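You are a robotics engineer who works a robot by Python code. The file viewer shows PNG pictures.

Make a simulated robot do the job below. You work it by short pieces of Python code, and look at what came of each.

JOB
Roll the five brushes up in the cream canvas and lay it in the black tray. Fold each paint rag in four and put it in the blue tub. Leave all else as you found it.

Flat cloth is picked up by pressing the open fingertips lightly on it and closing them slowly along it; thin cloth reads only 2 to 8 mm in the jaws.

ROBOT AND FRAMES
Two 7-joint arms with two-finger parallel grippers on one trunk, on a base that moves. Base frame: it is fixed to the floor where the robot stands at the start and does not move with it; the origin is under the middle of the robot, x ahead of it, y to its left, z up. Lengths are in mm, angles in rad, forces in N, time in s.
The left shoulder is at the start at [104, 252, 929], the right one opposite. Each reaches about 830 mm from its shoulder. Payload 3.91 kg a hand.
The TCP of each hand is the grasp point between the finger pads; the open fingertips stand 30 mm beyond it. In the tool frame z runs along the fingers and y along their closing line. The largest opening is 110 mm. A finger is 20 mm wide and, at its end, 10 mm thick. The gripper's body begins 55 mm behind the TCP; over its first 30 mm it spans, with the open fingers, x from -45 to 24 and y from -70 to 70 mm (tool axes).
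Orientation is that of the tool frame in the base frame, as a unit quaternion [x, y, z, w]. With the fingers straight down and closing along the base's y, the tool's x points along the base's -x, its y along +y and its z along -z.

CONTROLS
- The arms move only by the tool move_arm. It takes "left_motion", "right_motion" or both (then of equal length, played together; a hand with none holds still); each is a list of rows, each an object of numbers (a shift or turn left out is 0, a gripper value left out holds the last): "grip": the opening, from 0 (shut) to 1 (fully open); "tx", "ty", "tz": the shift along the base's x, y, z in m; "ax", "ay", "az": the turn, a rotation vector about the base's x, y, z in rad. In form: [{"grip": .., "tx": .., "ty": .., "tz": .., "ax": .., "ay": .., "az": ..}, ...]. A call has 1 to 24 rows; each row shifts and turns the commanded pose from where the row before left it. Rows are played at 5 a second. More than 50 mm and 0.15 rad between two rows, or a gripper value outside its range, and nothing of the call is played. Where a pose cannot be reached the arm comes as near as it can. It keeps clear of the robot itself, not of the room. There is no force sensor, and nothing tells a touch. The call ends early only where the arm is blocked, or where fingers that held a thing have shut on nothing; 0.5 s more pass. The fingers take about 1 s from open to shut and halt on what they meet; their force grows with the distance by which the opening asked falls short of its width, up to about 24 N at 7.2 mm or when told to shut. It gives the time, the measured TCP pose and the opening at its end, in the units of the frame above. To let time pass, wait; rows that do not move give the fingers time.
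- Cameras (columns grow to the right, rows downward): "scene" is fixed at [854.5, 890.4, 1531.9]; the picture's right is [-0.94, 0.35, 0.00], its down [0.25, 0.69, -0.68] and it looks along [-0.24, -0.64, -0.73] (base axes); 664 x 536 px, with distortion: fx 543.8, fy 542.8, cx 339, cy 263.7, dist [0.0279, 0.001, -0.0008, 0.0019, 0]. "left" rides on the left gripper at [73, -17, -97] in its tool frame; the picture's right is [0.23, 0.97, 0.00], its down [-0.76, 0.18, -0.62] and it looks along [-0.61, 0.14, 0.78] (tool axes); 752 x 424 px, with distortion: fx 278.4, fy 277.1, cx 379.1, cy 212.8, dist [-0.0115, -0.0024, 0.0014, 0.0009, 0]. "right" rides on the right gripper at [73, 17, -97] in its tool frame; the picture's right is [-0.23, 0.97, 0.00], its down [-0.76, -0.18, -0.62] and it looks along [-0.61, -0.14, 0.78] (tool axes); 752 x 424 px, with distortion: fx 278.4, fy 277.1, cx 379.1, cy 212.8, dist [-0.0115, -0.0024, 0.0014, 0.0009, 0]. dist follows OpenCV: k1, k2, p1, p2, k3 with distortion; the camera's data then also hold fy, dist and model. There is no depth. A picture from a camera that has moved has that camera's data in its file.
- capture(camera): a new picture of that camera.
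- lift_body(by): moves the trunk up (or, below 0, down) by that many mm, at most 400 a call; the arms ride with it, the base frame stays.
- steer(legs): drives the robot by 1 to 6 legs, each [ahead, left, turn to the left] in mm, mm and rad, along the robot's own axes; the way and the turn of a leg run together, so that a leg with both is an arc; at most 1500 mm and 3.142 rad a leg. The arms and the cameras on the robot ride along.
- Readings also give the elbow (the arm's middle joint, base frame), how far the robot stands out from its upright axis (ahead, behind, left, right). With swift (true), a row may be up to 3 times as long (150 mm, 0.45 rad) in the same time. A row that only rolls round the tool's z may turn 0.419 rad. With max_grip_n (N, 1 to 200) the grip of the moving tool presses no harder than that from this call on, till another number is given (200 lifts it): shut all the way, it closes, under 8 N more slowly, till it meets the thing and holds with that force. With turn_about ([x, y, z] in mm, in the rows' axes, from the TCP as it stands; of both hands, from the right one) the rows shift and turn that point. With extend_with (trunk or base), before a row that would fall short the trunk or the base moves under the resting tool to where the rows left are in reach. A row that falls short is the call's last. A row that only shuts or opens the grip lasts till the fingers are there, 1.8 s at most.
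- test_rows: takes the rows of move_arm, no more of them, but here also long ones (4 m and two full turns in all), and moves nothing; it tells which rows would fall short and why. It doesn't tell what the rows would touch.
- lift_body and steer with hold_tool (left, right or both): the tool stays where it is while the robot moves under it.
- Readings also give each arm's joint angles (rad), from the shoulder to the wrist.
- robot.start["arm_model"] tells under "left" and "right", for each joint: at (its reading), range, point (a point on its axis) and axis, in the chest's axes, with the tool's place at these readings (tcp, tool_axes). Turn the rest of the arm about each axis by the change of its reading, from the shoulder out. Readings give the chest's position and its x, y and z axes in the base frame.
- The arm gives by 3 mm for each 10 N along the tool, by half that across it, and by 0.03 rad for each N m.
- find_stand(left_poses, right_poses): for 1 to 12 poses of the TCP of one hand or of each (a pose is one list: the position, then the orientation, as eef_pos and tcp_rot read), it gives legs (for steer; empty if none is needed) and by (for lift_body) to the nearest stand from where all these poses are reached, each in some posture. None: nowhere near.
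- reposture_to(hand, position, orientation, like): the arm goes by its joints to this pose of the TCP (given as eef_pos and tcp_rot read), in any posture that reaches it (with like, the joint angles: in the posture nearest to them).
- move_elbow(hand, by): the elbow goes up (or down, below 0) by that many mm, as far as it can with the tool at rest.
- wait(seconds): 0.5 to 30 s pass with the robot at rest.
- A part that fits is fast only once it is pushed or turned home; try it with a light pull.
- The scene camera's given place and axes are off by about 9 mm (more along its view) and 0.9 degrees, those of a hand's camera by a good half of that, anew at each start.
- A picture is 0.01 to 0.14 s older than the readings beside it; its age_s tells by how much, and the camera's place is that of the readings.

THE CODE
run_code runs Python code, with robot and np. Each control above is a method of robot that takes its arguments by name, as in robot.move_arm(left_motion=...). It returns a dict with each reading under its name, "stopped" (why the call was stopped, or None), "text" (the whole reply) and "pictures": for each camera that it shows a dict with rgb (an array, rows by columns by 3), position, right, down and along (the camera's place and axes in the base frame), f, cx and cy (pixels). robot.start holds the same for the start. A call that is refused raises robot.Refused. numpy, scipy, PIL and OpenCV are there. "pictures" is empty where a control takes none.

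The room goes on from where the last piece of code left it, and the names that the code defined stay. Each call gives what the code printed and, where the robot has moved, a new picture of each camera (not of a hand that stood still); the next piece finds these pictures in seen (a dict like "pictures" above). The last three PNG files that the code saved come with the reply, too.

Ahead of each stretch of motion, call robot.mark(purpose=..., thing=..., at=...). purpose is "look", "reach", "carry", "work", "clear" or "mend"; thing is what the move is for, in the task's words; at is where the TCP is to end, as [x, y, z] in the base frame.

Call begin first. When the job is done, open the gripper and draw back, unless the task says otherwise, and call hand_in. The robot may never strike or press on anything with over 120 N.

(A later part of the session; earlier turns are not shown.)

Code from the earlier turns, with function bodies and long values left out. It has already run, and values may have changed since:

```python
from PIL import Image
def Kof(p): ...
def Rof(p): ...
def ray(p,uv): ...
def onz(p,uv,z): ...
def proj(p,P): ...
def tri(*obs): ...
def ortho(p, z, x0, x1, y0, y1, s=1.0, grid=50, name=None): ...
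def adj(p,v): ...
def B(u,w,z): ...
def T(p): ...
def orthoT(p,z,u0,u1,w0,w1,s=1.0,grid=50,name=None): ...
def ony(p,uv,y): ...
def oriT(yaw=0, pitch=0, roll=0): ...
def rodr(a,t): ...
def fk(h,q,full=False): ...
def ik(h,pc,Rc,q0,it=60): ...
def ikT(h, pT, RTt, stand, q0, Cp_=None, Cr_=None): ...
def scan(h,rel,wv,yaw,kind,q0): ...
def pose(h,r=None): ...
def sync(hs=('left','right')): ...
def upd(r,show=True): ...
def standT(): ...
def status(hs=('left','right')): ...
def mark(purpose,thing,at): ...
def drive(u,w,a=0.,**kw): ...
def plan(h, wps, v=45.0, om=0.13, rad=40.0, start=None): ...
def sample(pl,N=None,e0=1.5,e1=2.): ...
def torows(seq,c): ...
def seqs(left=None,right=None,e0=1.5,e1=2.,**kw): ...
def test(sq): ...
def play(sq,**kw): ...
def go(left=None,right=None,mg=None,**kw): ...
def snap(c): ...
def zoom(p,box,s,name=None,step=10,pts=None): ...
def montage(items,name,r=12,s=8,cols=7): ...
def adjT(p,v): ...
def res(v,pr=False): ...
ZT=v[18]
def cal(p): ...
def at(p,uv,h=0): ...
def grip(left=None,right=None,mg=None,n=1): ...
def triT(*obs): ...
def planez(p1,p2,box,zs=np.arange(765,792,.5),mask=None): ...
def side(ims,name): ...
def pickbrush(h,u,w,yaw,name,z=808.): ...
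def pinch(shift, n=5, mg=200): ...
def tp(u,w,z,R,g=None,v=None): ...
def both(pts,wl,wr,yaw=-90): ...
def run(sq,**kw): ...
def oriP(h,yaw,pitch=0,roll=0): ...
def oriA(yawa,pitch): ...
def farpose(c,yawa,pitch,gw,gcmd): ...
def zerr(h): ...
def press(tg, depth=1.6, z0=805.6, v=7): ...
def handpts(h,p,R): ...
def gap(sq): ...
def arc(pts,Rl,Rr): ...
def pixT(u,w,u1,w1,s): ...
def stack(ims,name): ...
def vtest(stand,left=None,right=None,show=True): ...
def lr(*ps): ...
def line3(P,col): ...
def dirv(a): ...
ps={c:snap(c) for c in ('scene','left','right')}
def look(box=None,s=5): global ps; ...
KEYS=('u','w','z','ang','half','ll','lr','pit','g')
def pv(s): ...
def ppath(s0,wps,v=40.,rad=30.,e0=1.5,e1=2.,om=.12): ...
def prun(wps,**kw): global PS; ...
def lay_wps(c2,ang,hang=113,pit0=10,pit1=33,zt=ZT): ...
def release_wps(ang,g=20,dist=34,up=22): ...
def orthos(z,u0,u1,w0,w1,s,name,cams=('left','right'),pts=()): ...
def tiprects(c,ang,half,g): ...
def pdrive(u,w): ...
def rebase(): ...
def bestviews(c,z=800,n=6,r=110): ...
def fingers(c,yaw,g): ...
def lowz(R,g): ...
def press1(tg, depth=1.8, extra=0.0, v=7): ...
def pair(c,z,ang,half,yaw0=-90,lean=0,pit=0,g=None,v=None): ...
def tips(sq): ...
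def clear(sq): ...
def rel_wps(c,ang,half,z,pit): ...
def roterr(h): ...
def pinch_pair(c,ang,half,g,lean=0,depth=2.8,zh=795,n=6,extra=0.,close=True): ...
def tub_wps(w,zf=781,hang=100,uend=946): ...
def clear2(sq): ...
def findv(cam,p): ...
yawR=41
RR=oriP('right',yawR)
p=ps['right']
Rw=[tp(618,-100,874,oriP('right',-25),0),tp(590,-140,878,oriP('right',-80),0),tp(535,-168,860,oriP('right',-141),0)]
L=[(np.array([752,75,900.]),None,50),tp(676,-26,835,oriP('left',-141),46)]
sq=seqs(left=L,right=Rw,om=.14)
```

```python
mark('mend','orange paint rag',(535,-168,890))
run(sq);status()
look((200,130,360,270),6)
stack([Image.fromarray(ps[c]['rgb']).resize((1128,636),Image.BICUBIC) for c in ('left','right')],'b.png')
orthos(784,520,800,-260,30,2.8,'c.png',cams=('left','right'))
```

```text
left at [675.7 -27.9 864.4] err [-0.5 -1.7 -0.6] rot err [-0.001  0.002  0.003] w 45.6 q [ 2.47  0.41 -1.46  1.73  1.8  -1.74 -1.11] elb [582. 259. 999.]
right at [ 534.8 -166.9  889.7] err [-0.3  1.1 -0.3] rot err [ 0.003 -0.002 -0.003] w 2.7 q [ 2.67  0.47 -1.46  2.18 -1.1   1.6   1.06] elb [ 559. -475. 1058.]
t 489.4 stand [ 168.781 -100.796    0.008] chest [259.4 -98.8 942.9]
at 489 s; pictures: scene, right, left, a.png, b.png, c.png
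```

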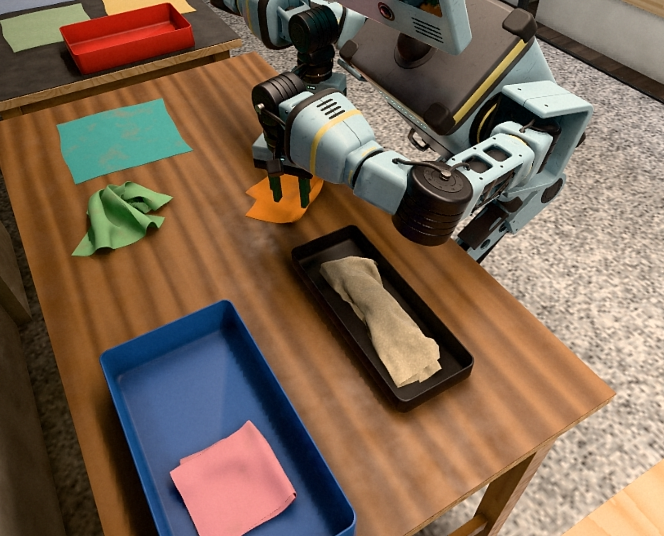

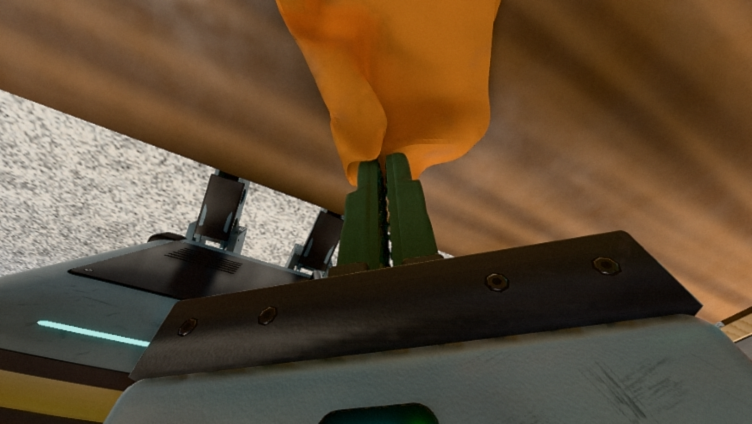

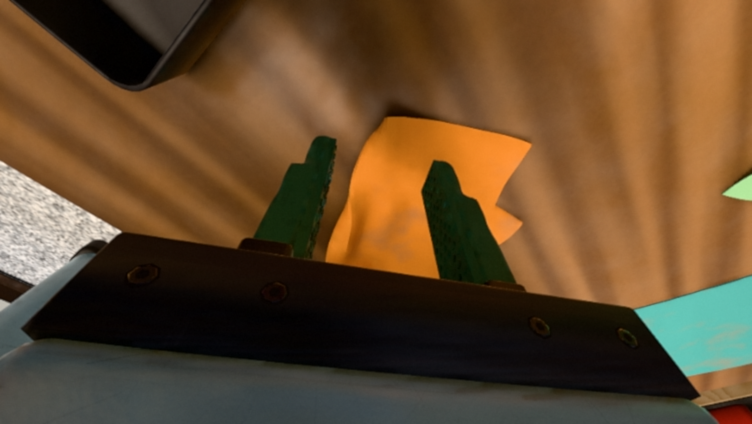

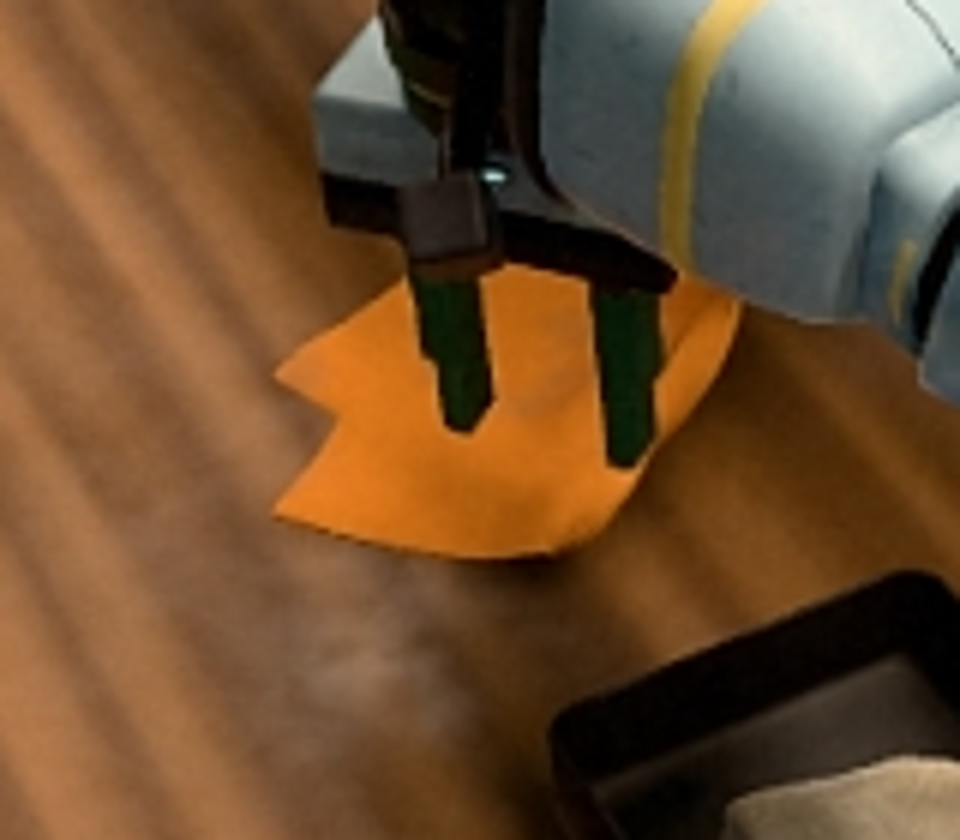

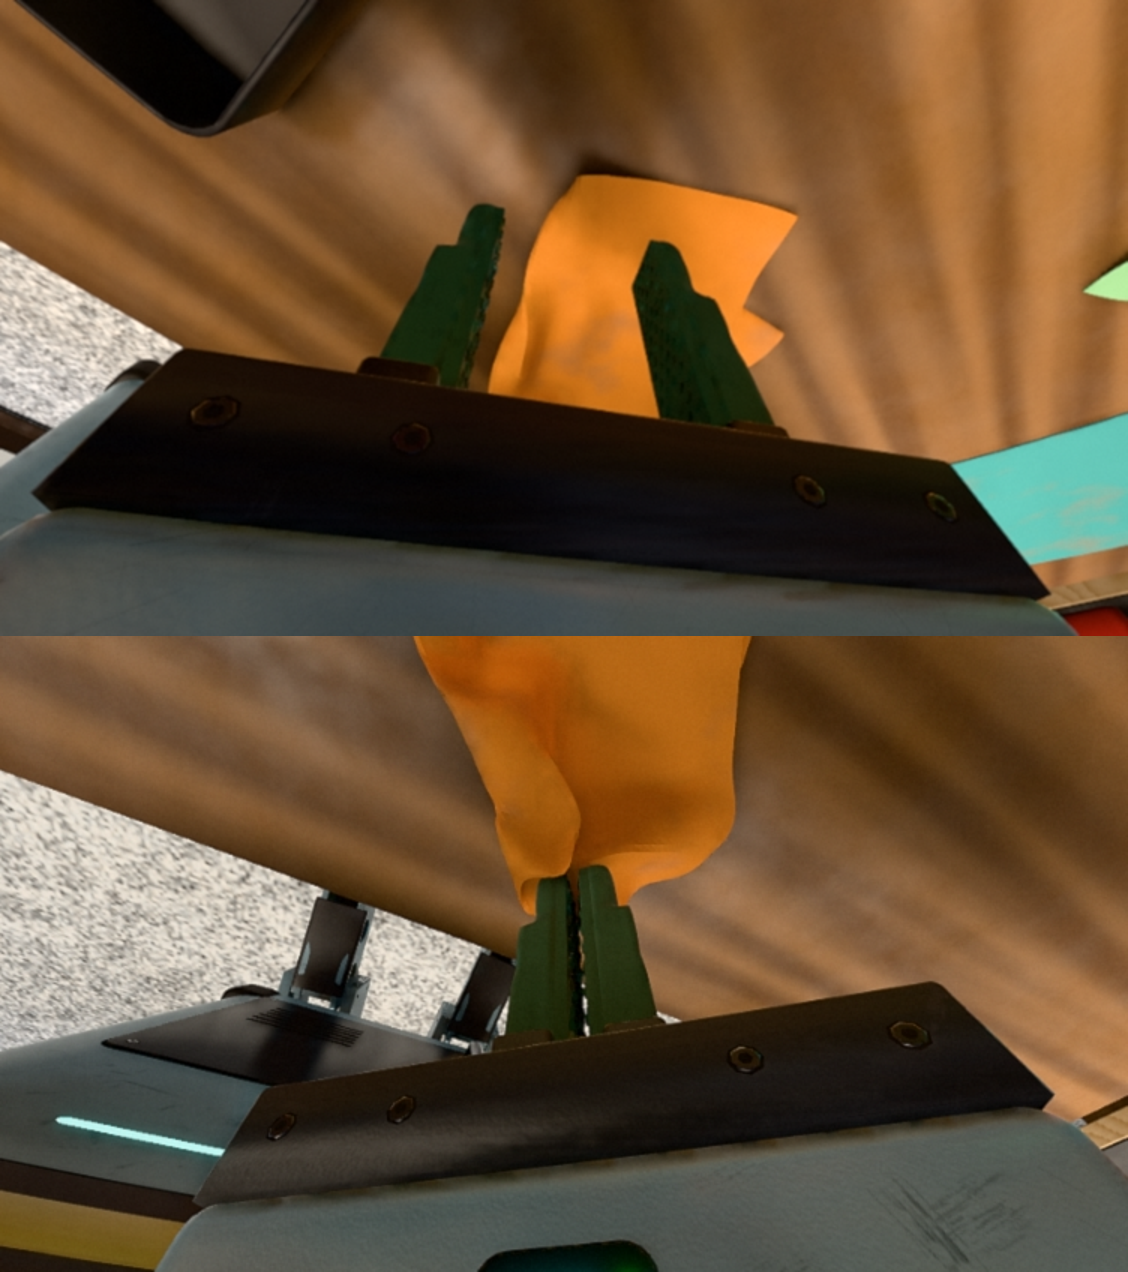

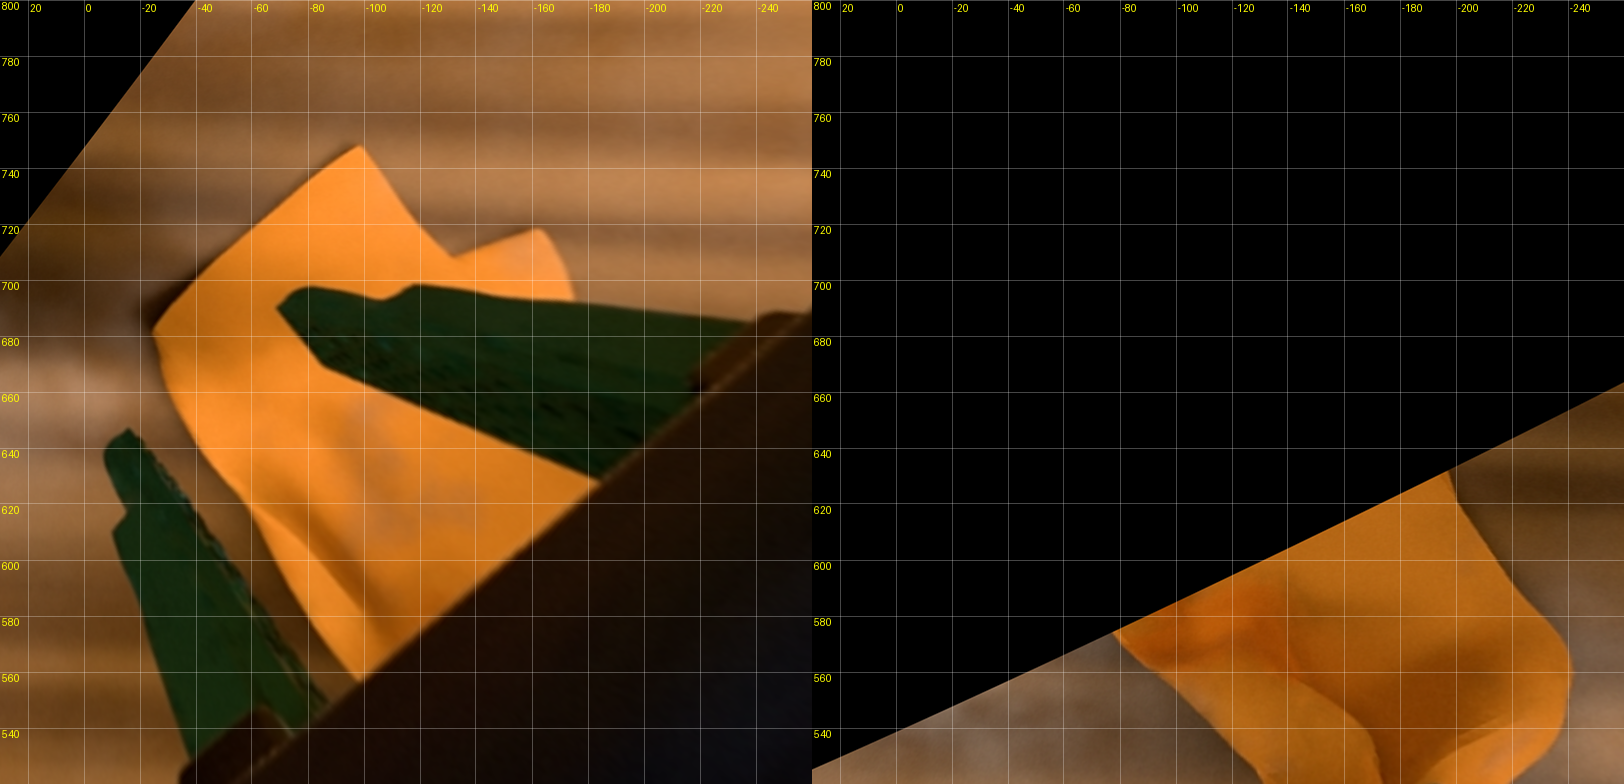

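```python
P=np.array([667.5,-31.]);nn=dirv(-60);cL=P+3*nn
RL=oriP('left',-150)
orthos(786,620,760,-140,20,5,'c.png',cams=('left',),pts=fingers(cL,-150,36))
sq=seqs(left=[tp(cL[0],cL[1],803,RL,36,20),tp(cL[0],cL[1],782,RL,36,9)],rad=6);print(gap(sq),clear(sq),test(sq))
```

```text
54 {'table': 89, 'tray': 60, 'tub': 187} every row is in reach
at 489 s; pictures: scene, c.png
```

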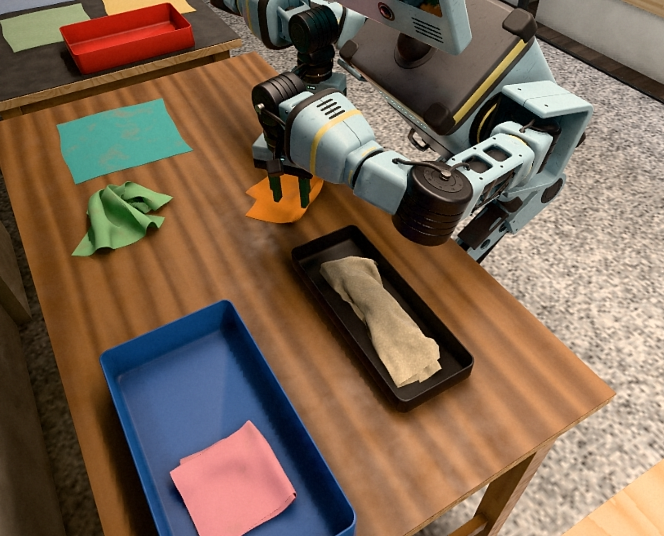

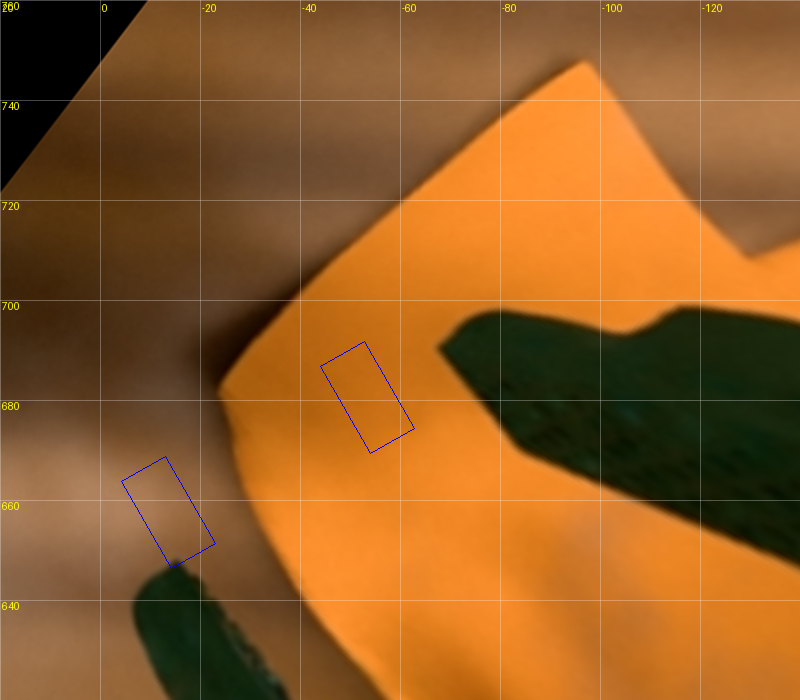

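```python
cL=P+1.5*nn-1*dirv(30)
mark('mend','orange paint rag',(cL[0],cL[1],812))
run(seqs(left=[tp(cL[0],cL[1],803,RL,37,20),tp(cL[0],cL[1],781,RL,37,9)],rad=6))
print(zerr('left'))
pinch({'left':np.r_[10*nn,0]},n=5);status()
look()
side([zoom(ps['left'],(230,60,530,280),2.6,step=0),zoom(ps['scene'],(220,140,340,230),6.3,step=0)],'b.png')
```

```text
-0.39861780907142474
left at [672.3 -42.6 810.5] err [-0.2 -0.8 -0.5] rot err [0.001 0.003 0.002] w 2.5 q [ 2.39  0.38 -1.51  1.77  1.71 -1.66 -1.23] elb [589. 252. 972.]
right at [ 534.7 -166.9  889.8] err [-0.4  1.1 -0.2] rot err [ 0.003 -0.002 -0.001] w 2.7 q [ 2.67  0.47 -1.46  2.18 -1.1   1.6   1.06] elb [ 559. -475. 1058.]
t 492.1 stand [ 168.781 -100.796    0.008] chest [259.1 -98.8 943.3]
at 492 s; pictures: scene, left, b.png
```

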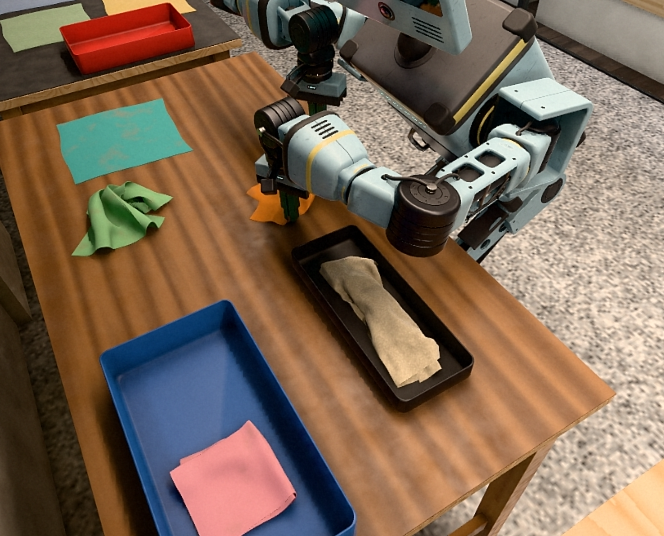

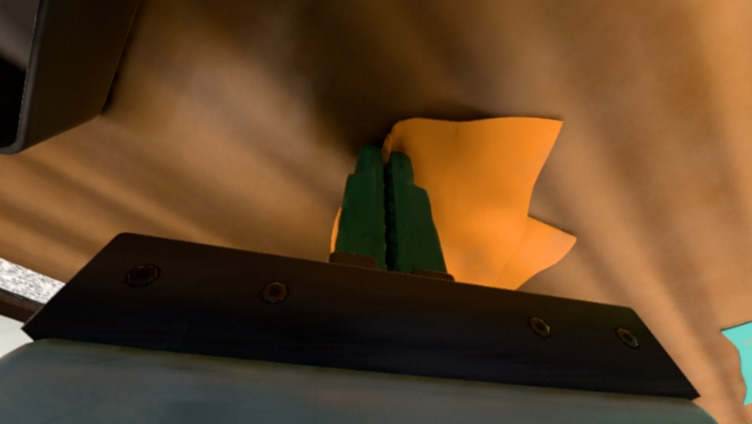

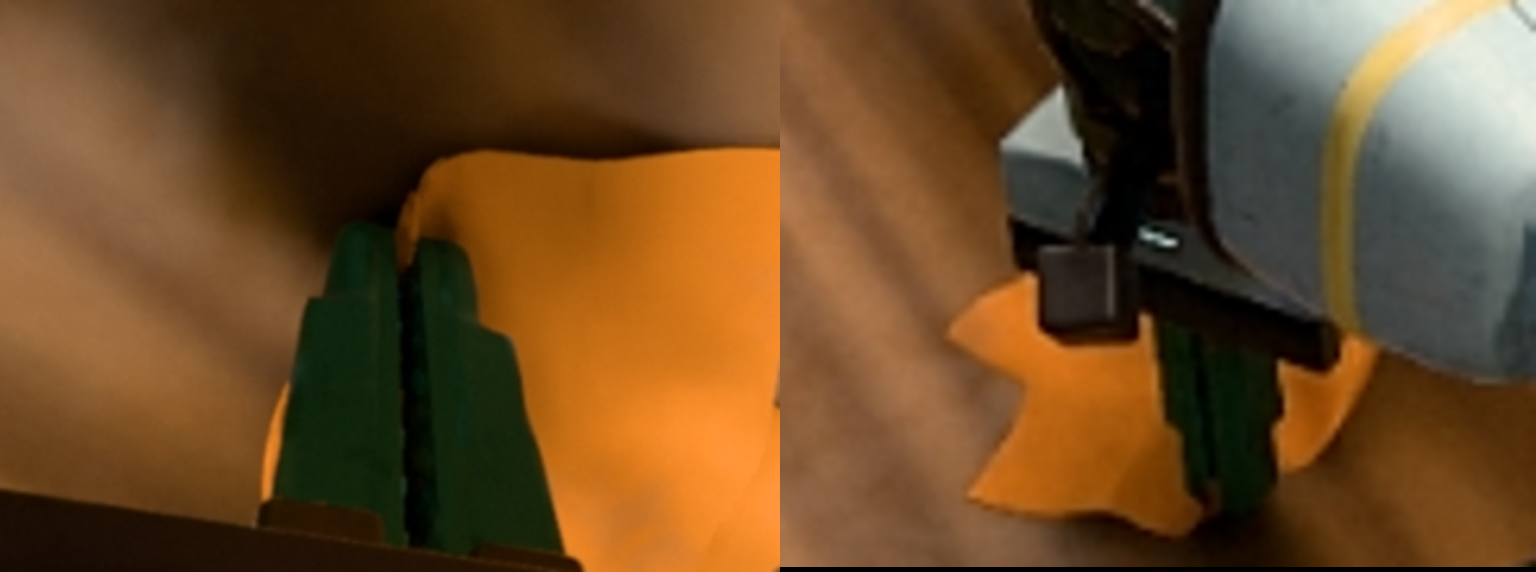

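```python
c0=np.array([590,-92.]);P1=pair(c0,936,-44,108,pit=6,g=0)
L=[tp(670,-38,820,oriP('left',-146),0,22),P1['left']]
Rw=[tp(528,-170,878,oriP('right',-139),0,22),P1['right']]
sq=seqs(left=L,right=Rw,v=28);print(len(sq['left']),gap(sq),np.round(tips(sq)))
mark('mend','orange paint rag',(c0[0],c0[1],966))
run(sq);status()
PS=dict(u=c0[0],w=c0[1],z=936,ang=-44,half=108,ll=0,lr=0,pit=6,g=0)
look((210,90,380,250),6)
stack([Image.fromarray(ps[c]['rgb']).resize((1128,636),Image.BICUBIC) for c in ('left','right')],'b.png')
```

```text
8 52 [203. 202. 203. 205. 208. 211. 215. 216.]
left at [666.8 -17.6 965.4] err [-0.7 -0.9 -0.4] rot err [-0.003 -0.005 -0.001] w 2.5 q [ 2.65  0.34 -1.41  1.54  2.   -1.96 -1.04] elb [ 571.  239. 1056.]
right at [ 517.2 -170.7  966. ] err [-0.1  1.2  0.2] rot err [-0.001 -0.003 -0.006] w 2.7 q [ 2.73  0.5  -1.3   2.07 -0.9   1.69  0.92] elb [ 547. -482. 1076.]
t 494.3 stand [ 168.781 -100.796    0.008] chest [259.4 -98.7 943. ]
at 495 s; pictures: scene, right, left, a.png, b.png
```

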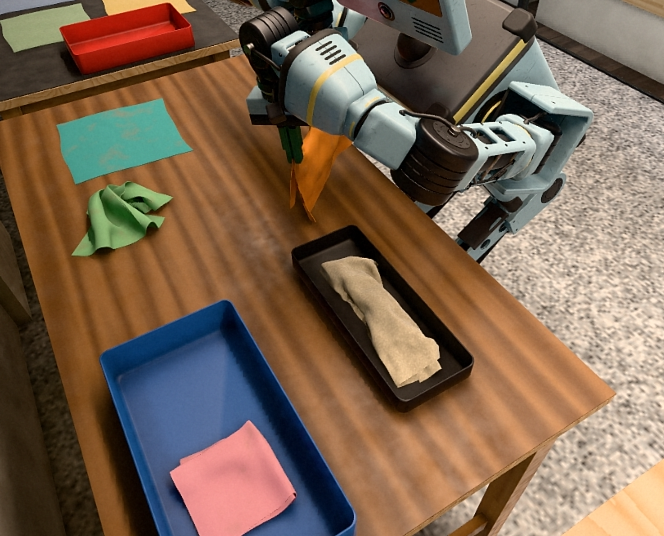

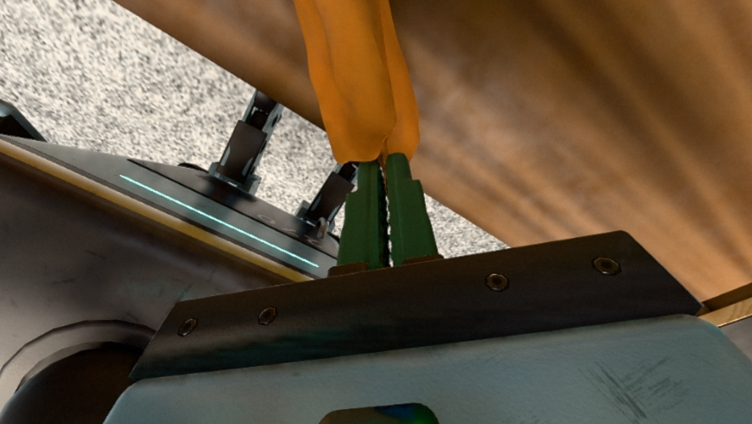

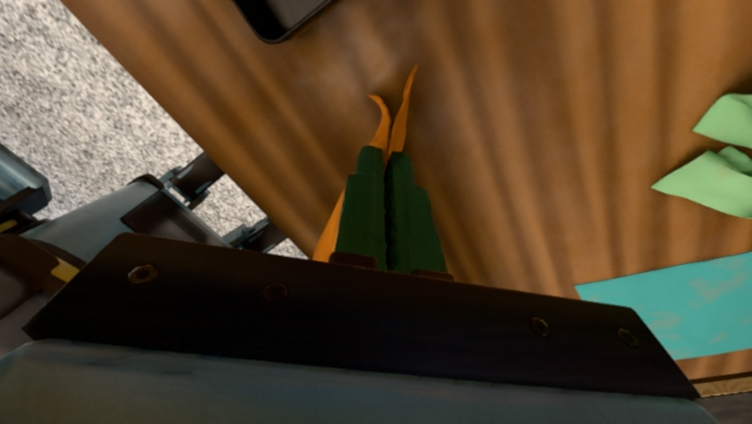

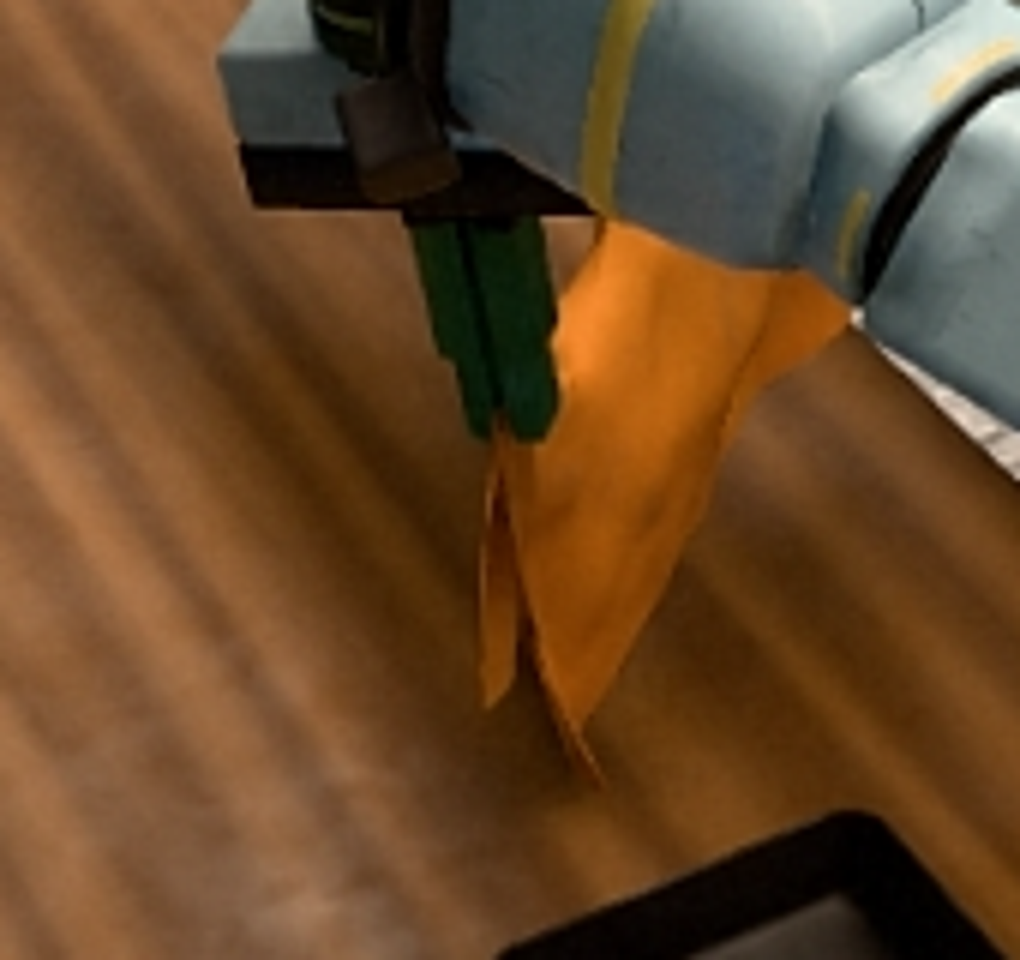

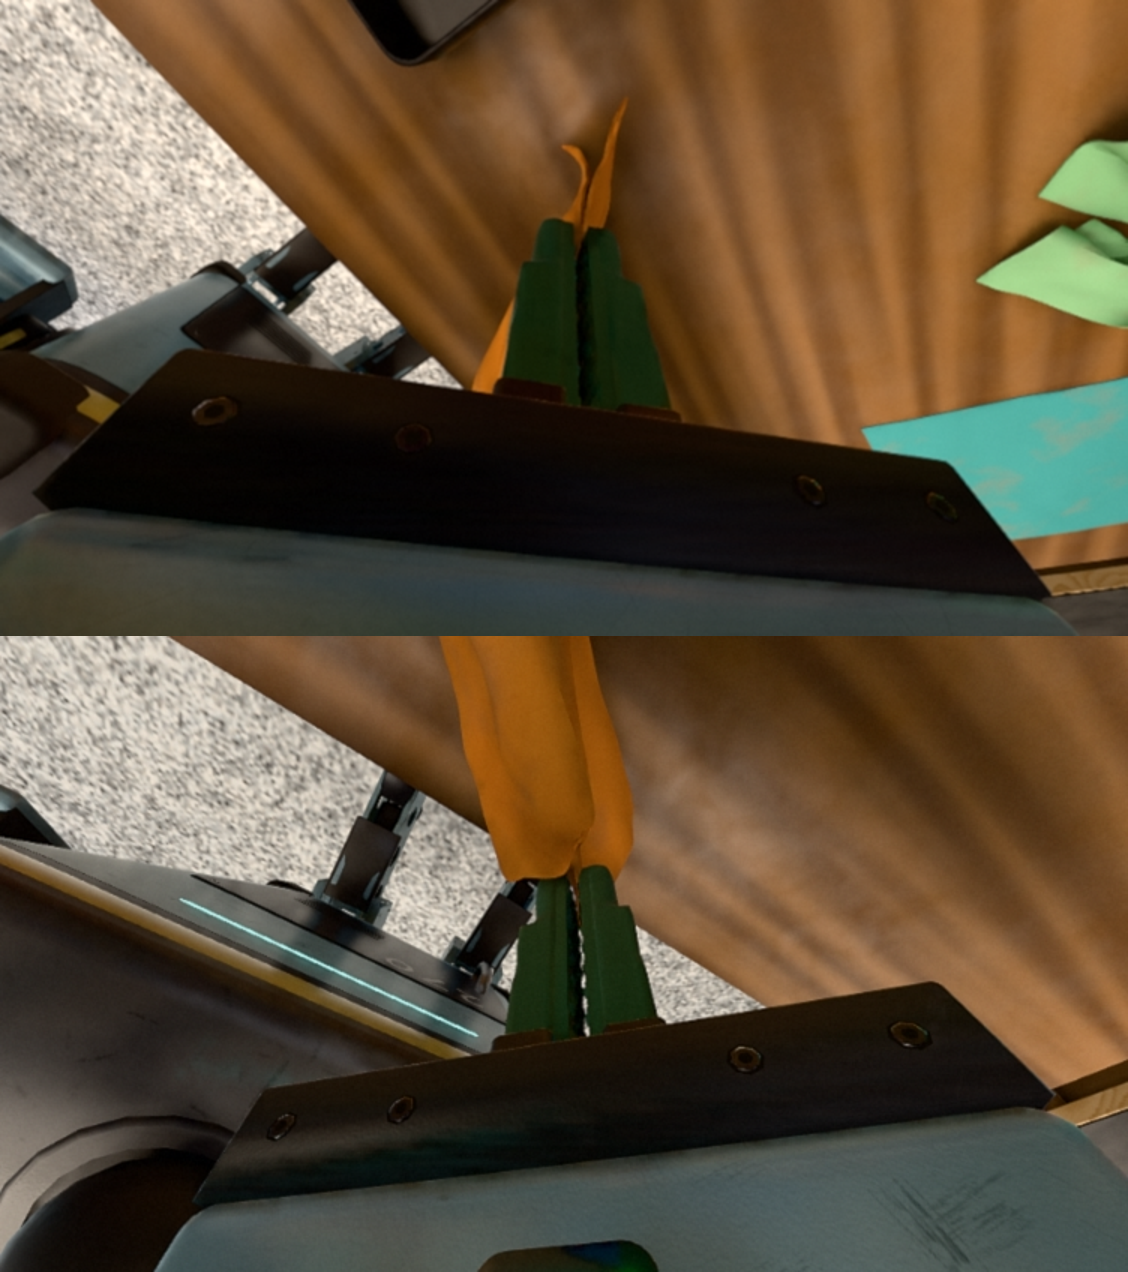

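```python
S_=ps['scene'];Lp=ps['left']
a=triT((S_,(296,208)),(Lp,(417,65)));b=triT((S_,(310.3,221)),(Lp,(370,96)))
tipL=pose('left')[0]+30*pose('left')[1][:,2];tipR=pose('right')[0]+30*pose('right')[1][:,2]
print(a,b,tipL,tipR,np.linalg.norm(a[0]-tipL),np.linalg.norm(b[0]-tipL))
for h in (10,20,30,40,50): print(h,at(S_,(351.5,142.5),h))
```

```text
(array([689. ,   6.7, 848.9]), [6.7, 6.7]) (array([643.6,  -7.8, 783.8]), [2.6, 2.6]) [664.493 -15.297 935.576] [ 514.958 -168.5    936.162] 92.7207929478363 153.39030193657248
10 [ 437.6 -188.4  787.4]
20 [ 445.2 -176.2  797.4]
30 [ 452.8 -164.   807.4]
40 [ 460.4 -151.9  817.4]
50 [ 468.  -139.7  827.4]
at 495 s; pictures: none, as the robot has not moved
```

```python
ang=-44;d=dirv(ang);c2=c0+84*d
wp=lay_wps(c2,ang,hang=108)
wp[0]=dict(c=c2-74*d,z=ZT+128,ang=ang,pit=10,v=24)
sq,cur=ppath(PS,wp);print(len(sq['left']),gap(sq),clear(sq),test(sq),cur)
```

```text
13 79 {'table': 45, 'tray': 159, 'tub': 209} left hand would fall short: row 9, 10, 11, 12, 13 (row 9: the arm would meet the robot's body; short by 9.0 mm and 0.017 rad; no clear posture reaches the last pose from here; it does with the base 71.0 mm ahead and -71.0 to the left; it does with the tool turned by [0.052, -0.471, -0.209] rad about the base axes; with extend_with the robot looks for a place from which the rows are in reach) {'u': np.float64(687.8302128460566), 'w': np.float64(-186.4735383824236), 'z': np.float64(790.4370396979683), 'ang': -44, 'half': 108, 'll': 0, 'lr': 0, 'pit': 33, 'g': 0}
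at 496 s; pictures: scene
```

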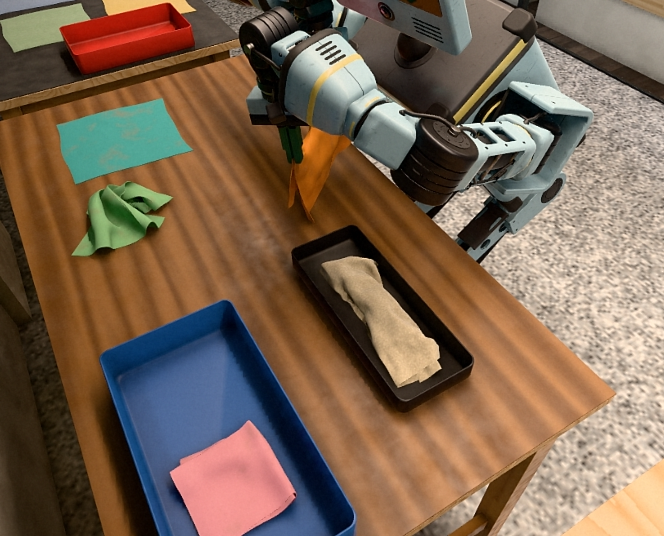

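```python
def wp2pairs(s0,wps):
    o=[];cur=dict(s0)
    for w in wps:
        w=dict(w);w.pop('v',None)
        if 'c' in w: w['u'],w['w']=w.pop('c')
        cur.update(w);o.append(pv([cur[k] for k in KEYS]))
    return o
pp=wp2pairs(PS,[{}]+wp+rel_wps(c2+52*d,ang,108,790.4,33))
sec=[pair(c2-15*d,860,1,85,lean=(8,14)),pair(c2-15*d,830,46,52,lean=(12,24)),pair(c2-15*d,778,46,50,lean=(12,24))]
for st in [(175,-225),(180,-190),(190,-160)]:
    vtest(st,**lr(*(pp+sec)))
```

```text
(175, -225) gaps [79, 79, 79, 79, 79, 79, 116, 106, 88, 58, 54] -> every row is in reach
(180, -190) gaps [79, 79, 79, 79, 79, 79, 116, 106, 88, 58, 54] -> every row is in reach
(190, -160) gaps [79, 79, 79, 79, 79, 79, 116, 106, 88, 58, 54] -> left hand would fall short: row 5, 6 (row 5: the arm would meet the robot's body; short by 8.0 mm and 0.017 rad; another posture of the arm reaches the last pose; with extend_with the robot looks for a place from which the rows are in reach)
right hand would fall short: row 1 (row 1: the arm would meet the robot's body; short by 10.0 mm and 0.0 rad; another posture of the arm reaches the last pose; with extend_with the robot looks for a place from which the rows are in reach)
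at 496 s; pictures: scene
```

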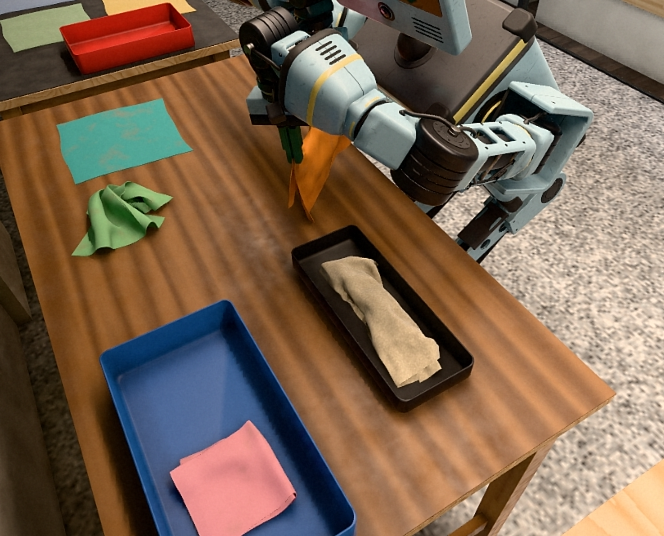

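```python
mark('mend','orange paint rag',(c0[0],c0[1],966))
r=drive(174,-212,hold_tool='both');print(r['stopped']);status()
mark('mend','orange paint rag',(*(c2+52*d),815))
prun(wp);status()
look((190,130,350,260),6)
stack([Image.fromarray(ps[c]['rgb']).resize((1128,636),Image.BICUBIC) for c in ('left','right')],'b.png')
orthos(781,480,820,-300,60,2.2,'c.png',cams=('left','scene'))
```

```text
None
left at [666.8 -16.3 964.8] err [0. 0. 0.] rot err [0. 0. 0.] w 2.5 q [ 2.65  0.65 -1.41  1.71  2.   -2.01 -1.17] elb [ 540.  219. 1042.]
right at [ 516.7 -169.   965.5] err [0. 0. 0.] rot err [0. 0. 0.] w 2.7 q [ 2.77  0.16 -1.35  1.84 -0.95  1.61  0.98] elb [ 566. -485. 1099.]
t 499.3 stand [ 175.562 -213.225    0.002] chest [ 264.  -209.3  942.8]
rows 13 gap 79
left at [ 774.9 -120.2  816.5] err [0.1 0.1 1.1] rot err [-0.001 -0.001  0.003] w 2.5 q [ 2.52 -0.09 -2.09  0.73  2.12 -2.01 -1.64] elb [ 601.  -13. 1002.]
right at [ 624.8 -275.7  815.7] err [ 0.2 -0.1  0.1] rot err [-0.002  0.003  0.001] w 2.7 q [ 2.2   0.59 -1.36  1.83 -1.05  1.5   0.46] elb [ 572. -622.  918.]
t 502.8 stand [ 175.543 -213.324    0.002] chest [ 264.  -209.2  943. ]
at 503 s; pictures: scene, right, left, a.png, b.png, c.png
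```

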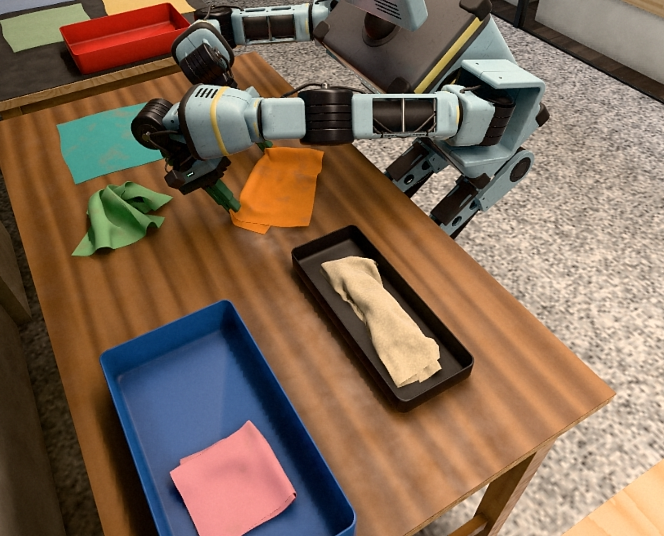

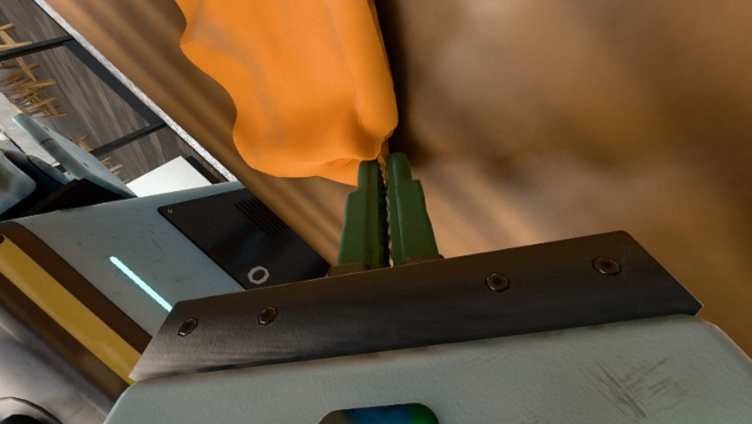

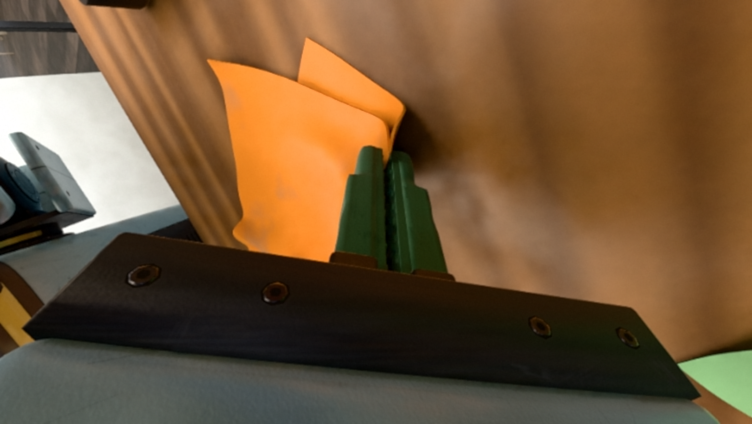

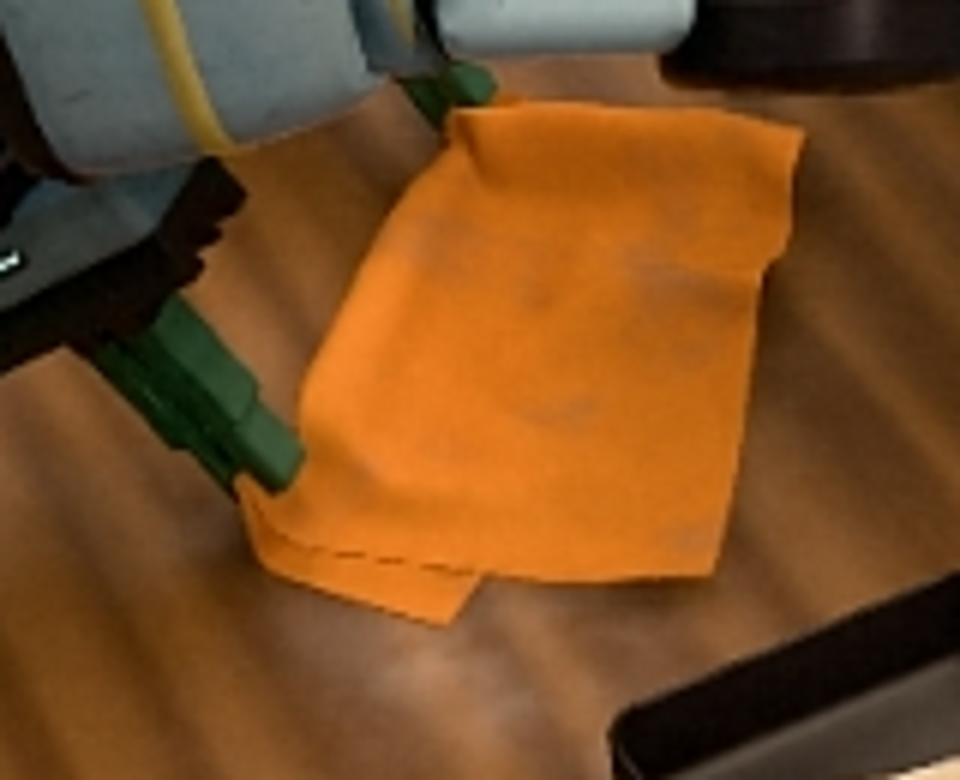

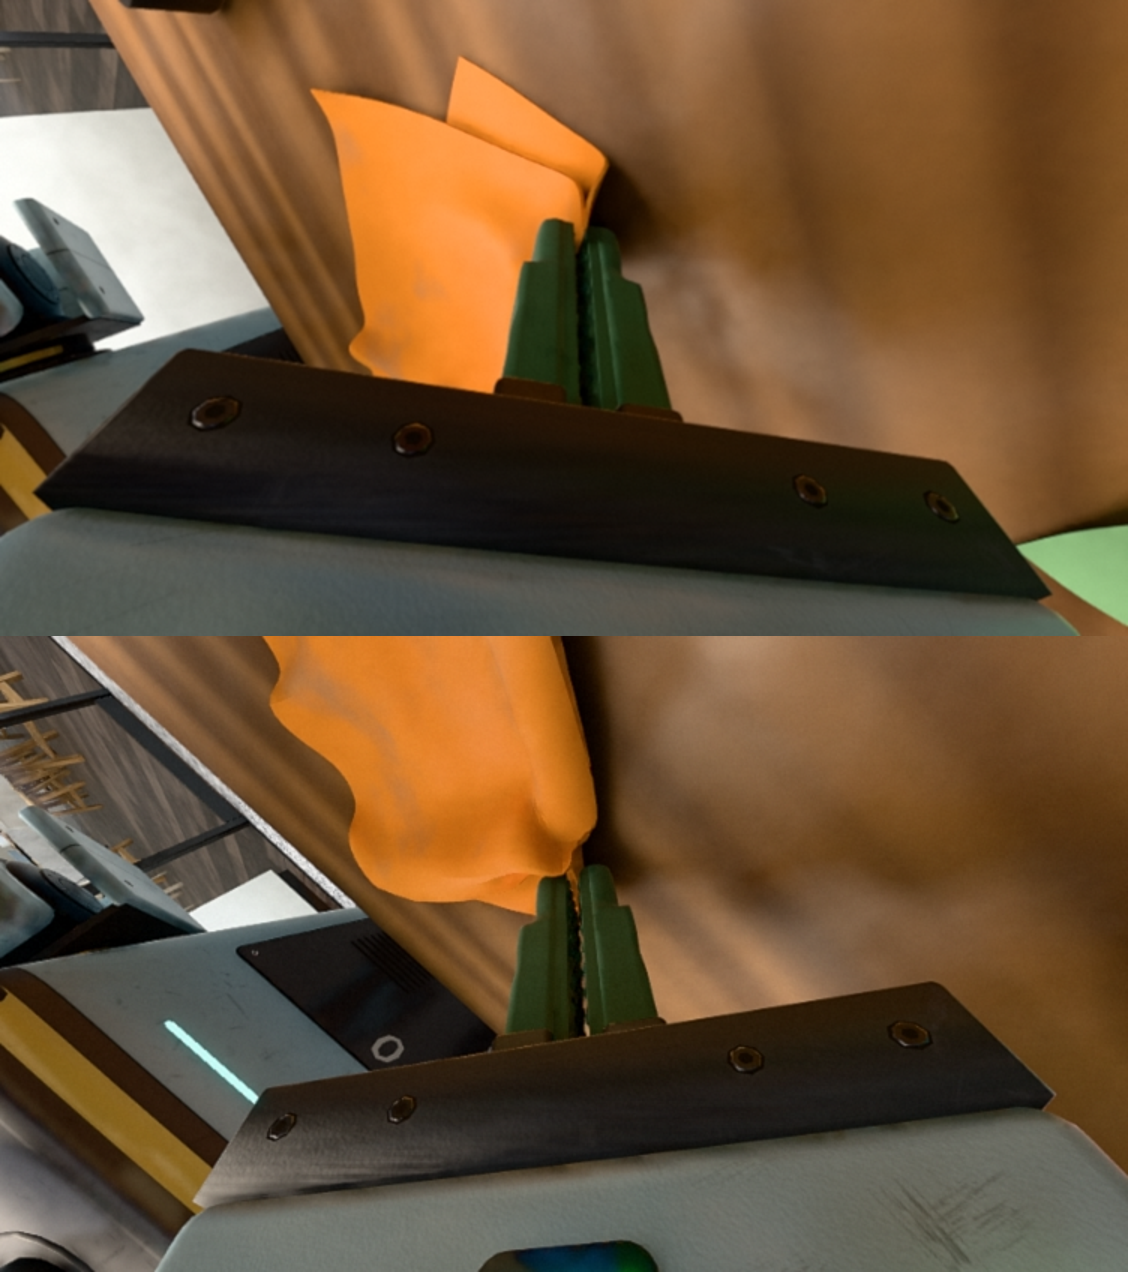

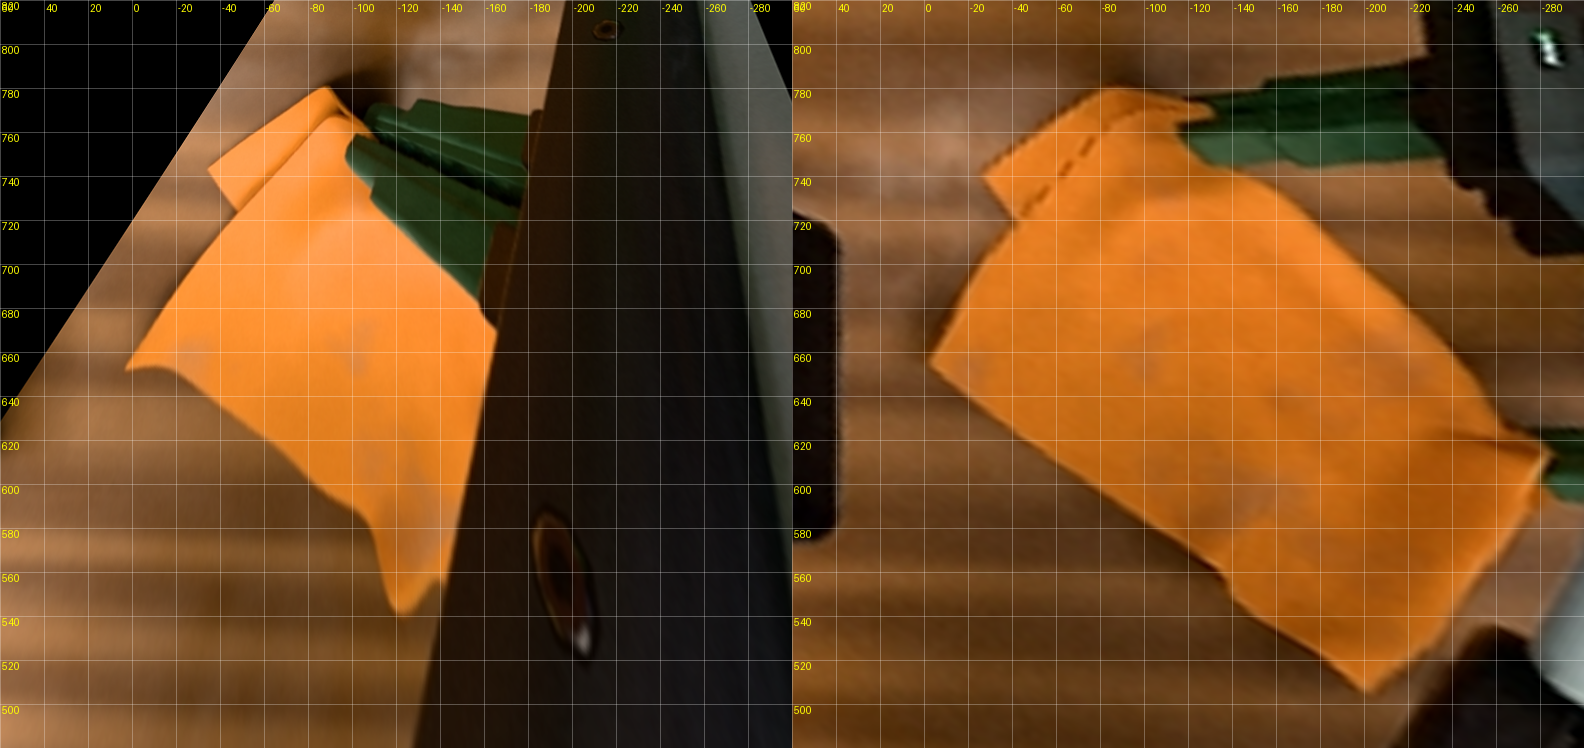

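```python
ce=c2+52*d
A1=pair(ce,792.4,ang,108,pit=33,g=20)['left'];A2=pair(ce+9*d,804,ang,129,pit=24,g=20)['left']
A3=pair(ce-25*d,836,ang,132,pit=12,g=20)['left']
pp_=np.array([660,-22.]);RLp=oriP('left',-136)
L=[A1+(3,),A2+(14,),A3+(30,),tp(pp_[0]+12,pp_[1]-2,826,RLp,6,35)]
sq=seqs(left=L,rad=14);print(len(sq['left']),gap(sq),clear(sq))
mark('mend','orange paint rag',(pp_[0],pp_[1],856))
run(sq);status()
look((190,130,350,260),6)
orthos(781,560,840,-220,60,2.8,'c.png',cams=('left','scene'))
```

```text
10 79 {'table': 46, 'tray': 98, 'tub': 192}
left at [671.9 -25.2 856. ] err [-0.3 -1.   0. ] rot err [-0.    -0.001  0.001] w 5.5 q [ 2.67  0.74 -1.73  1.92  1.9  -1.59 -1.21] elb [ 526.  244. 1032.]
right at [ 624.8 -275.7  815.4] err [ 0.2 -0.1 -0.2] rot err [-0.002  0.003  0.001] w 2.7 q [ 2.2   0.59 -1.36  1.83 -1.05  1.5   0.46] elb [ 572. -623.  919.]
t 505.5 stand [ 175.543 -213.324    0.002] chest [ 263.9 -209.3  943.3]
at 505 s; pictures: scene, left, a.png, c.png
```

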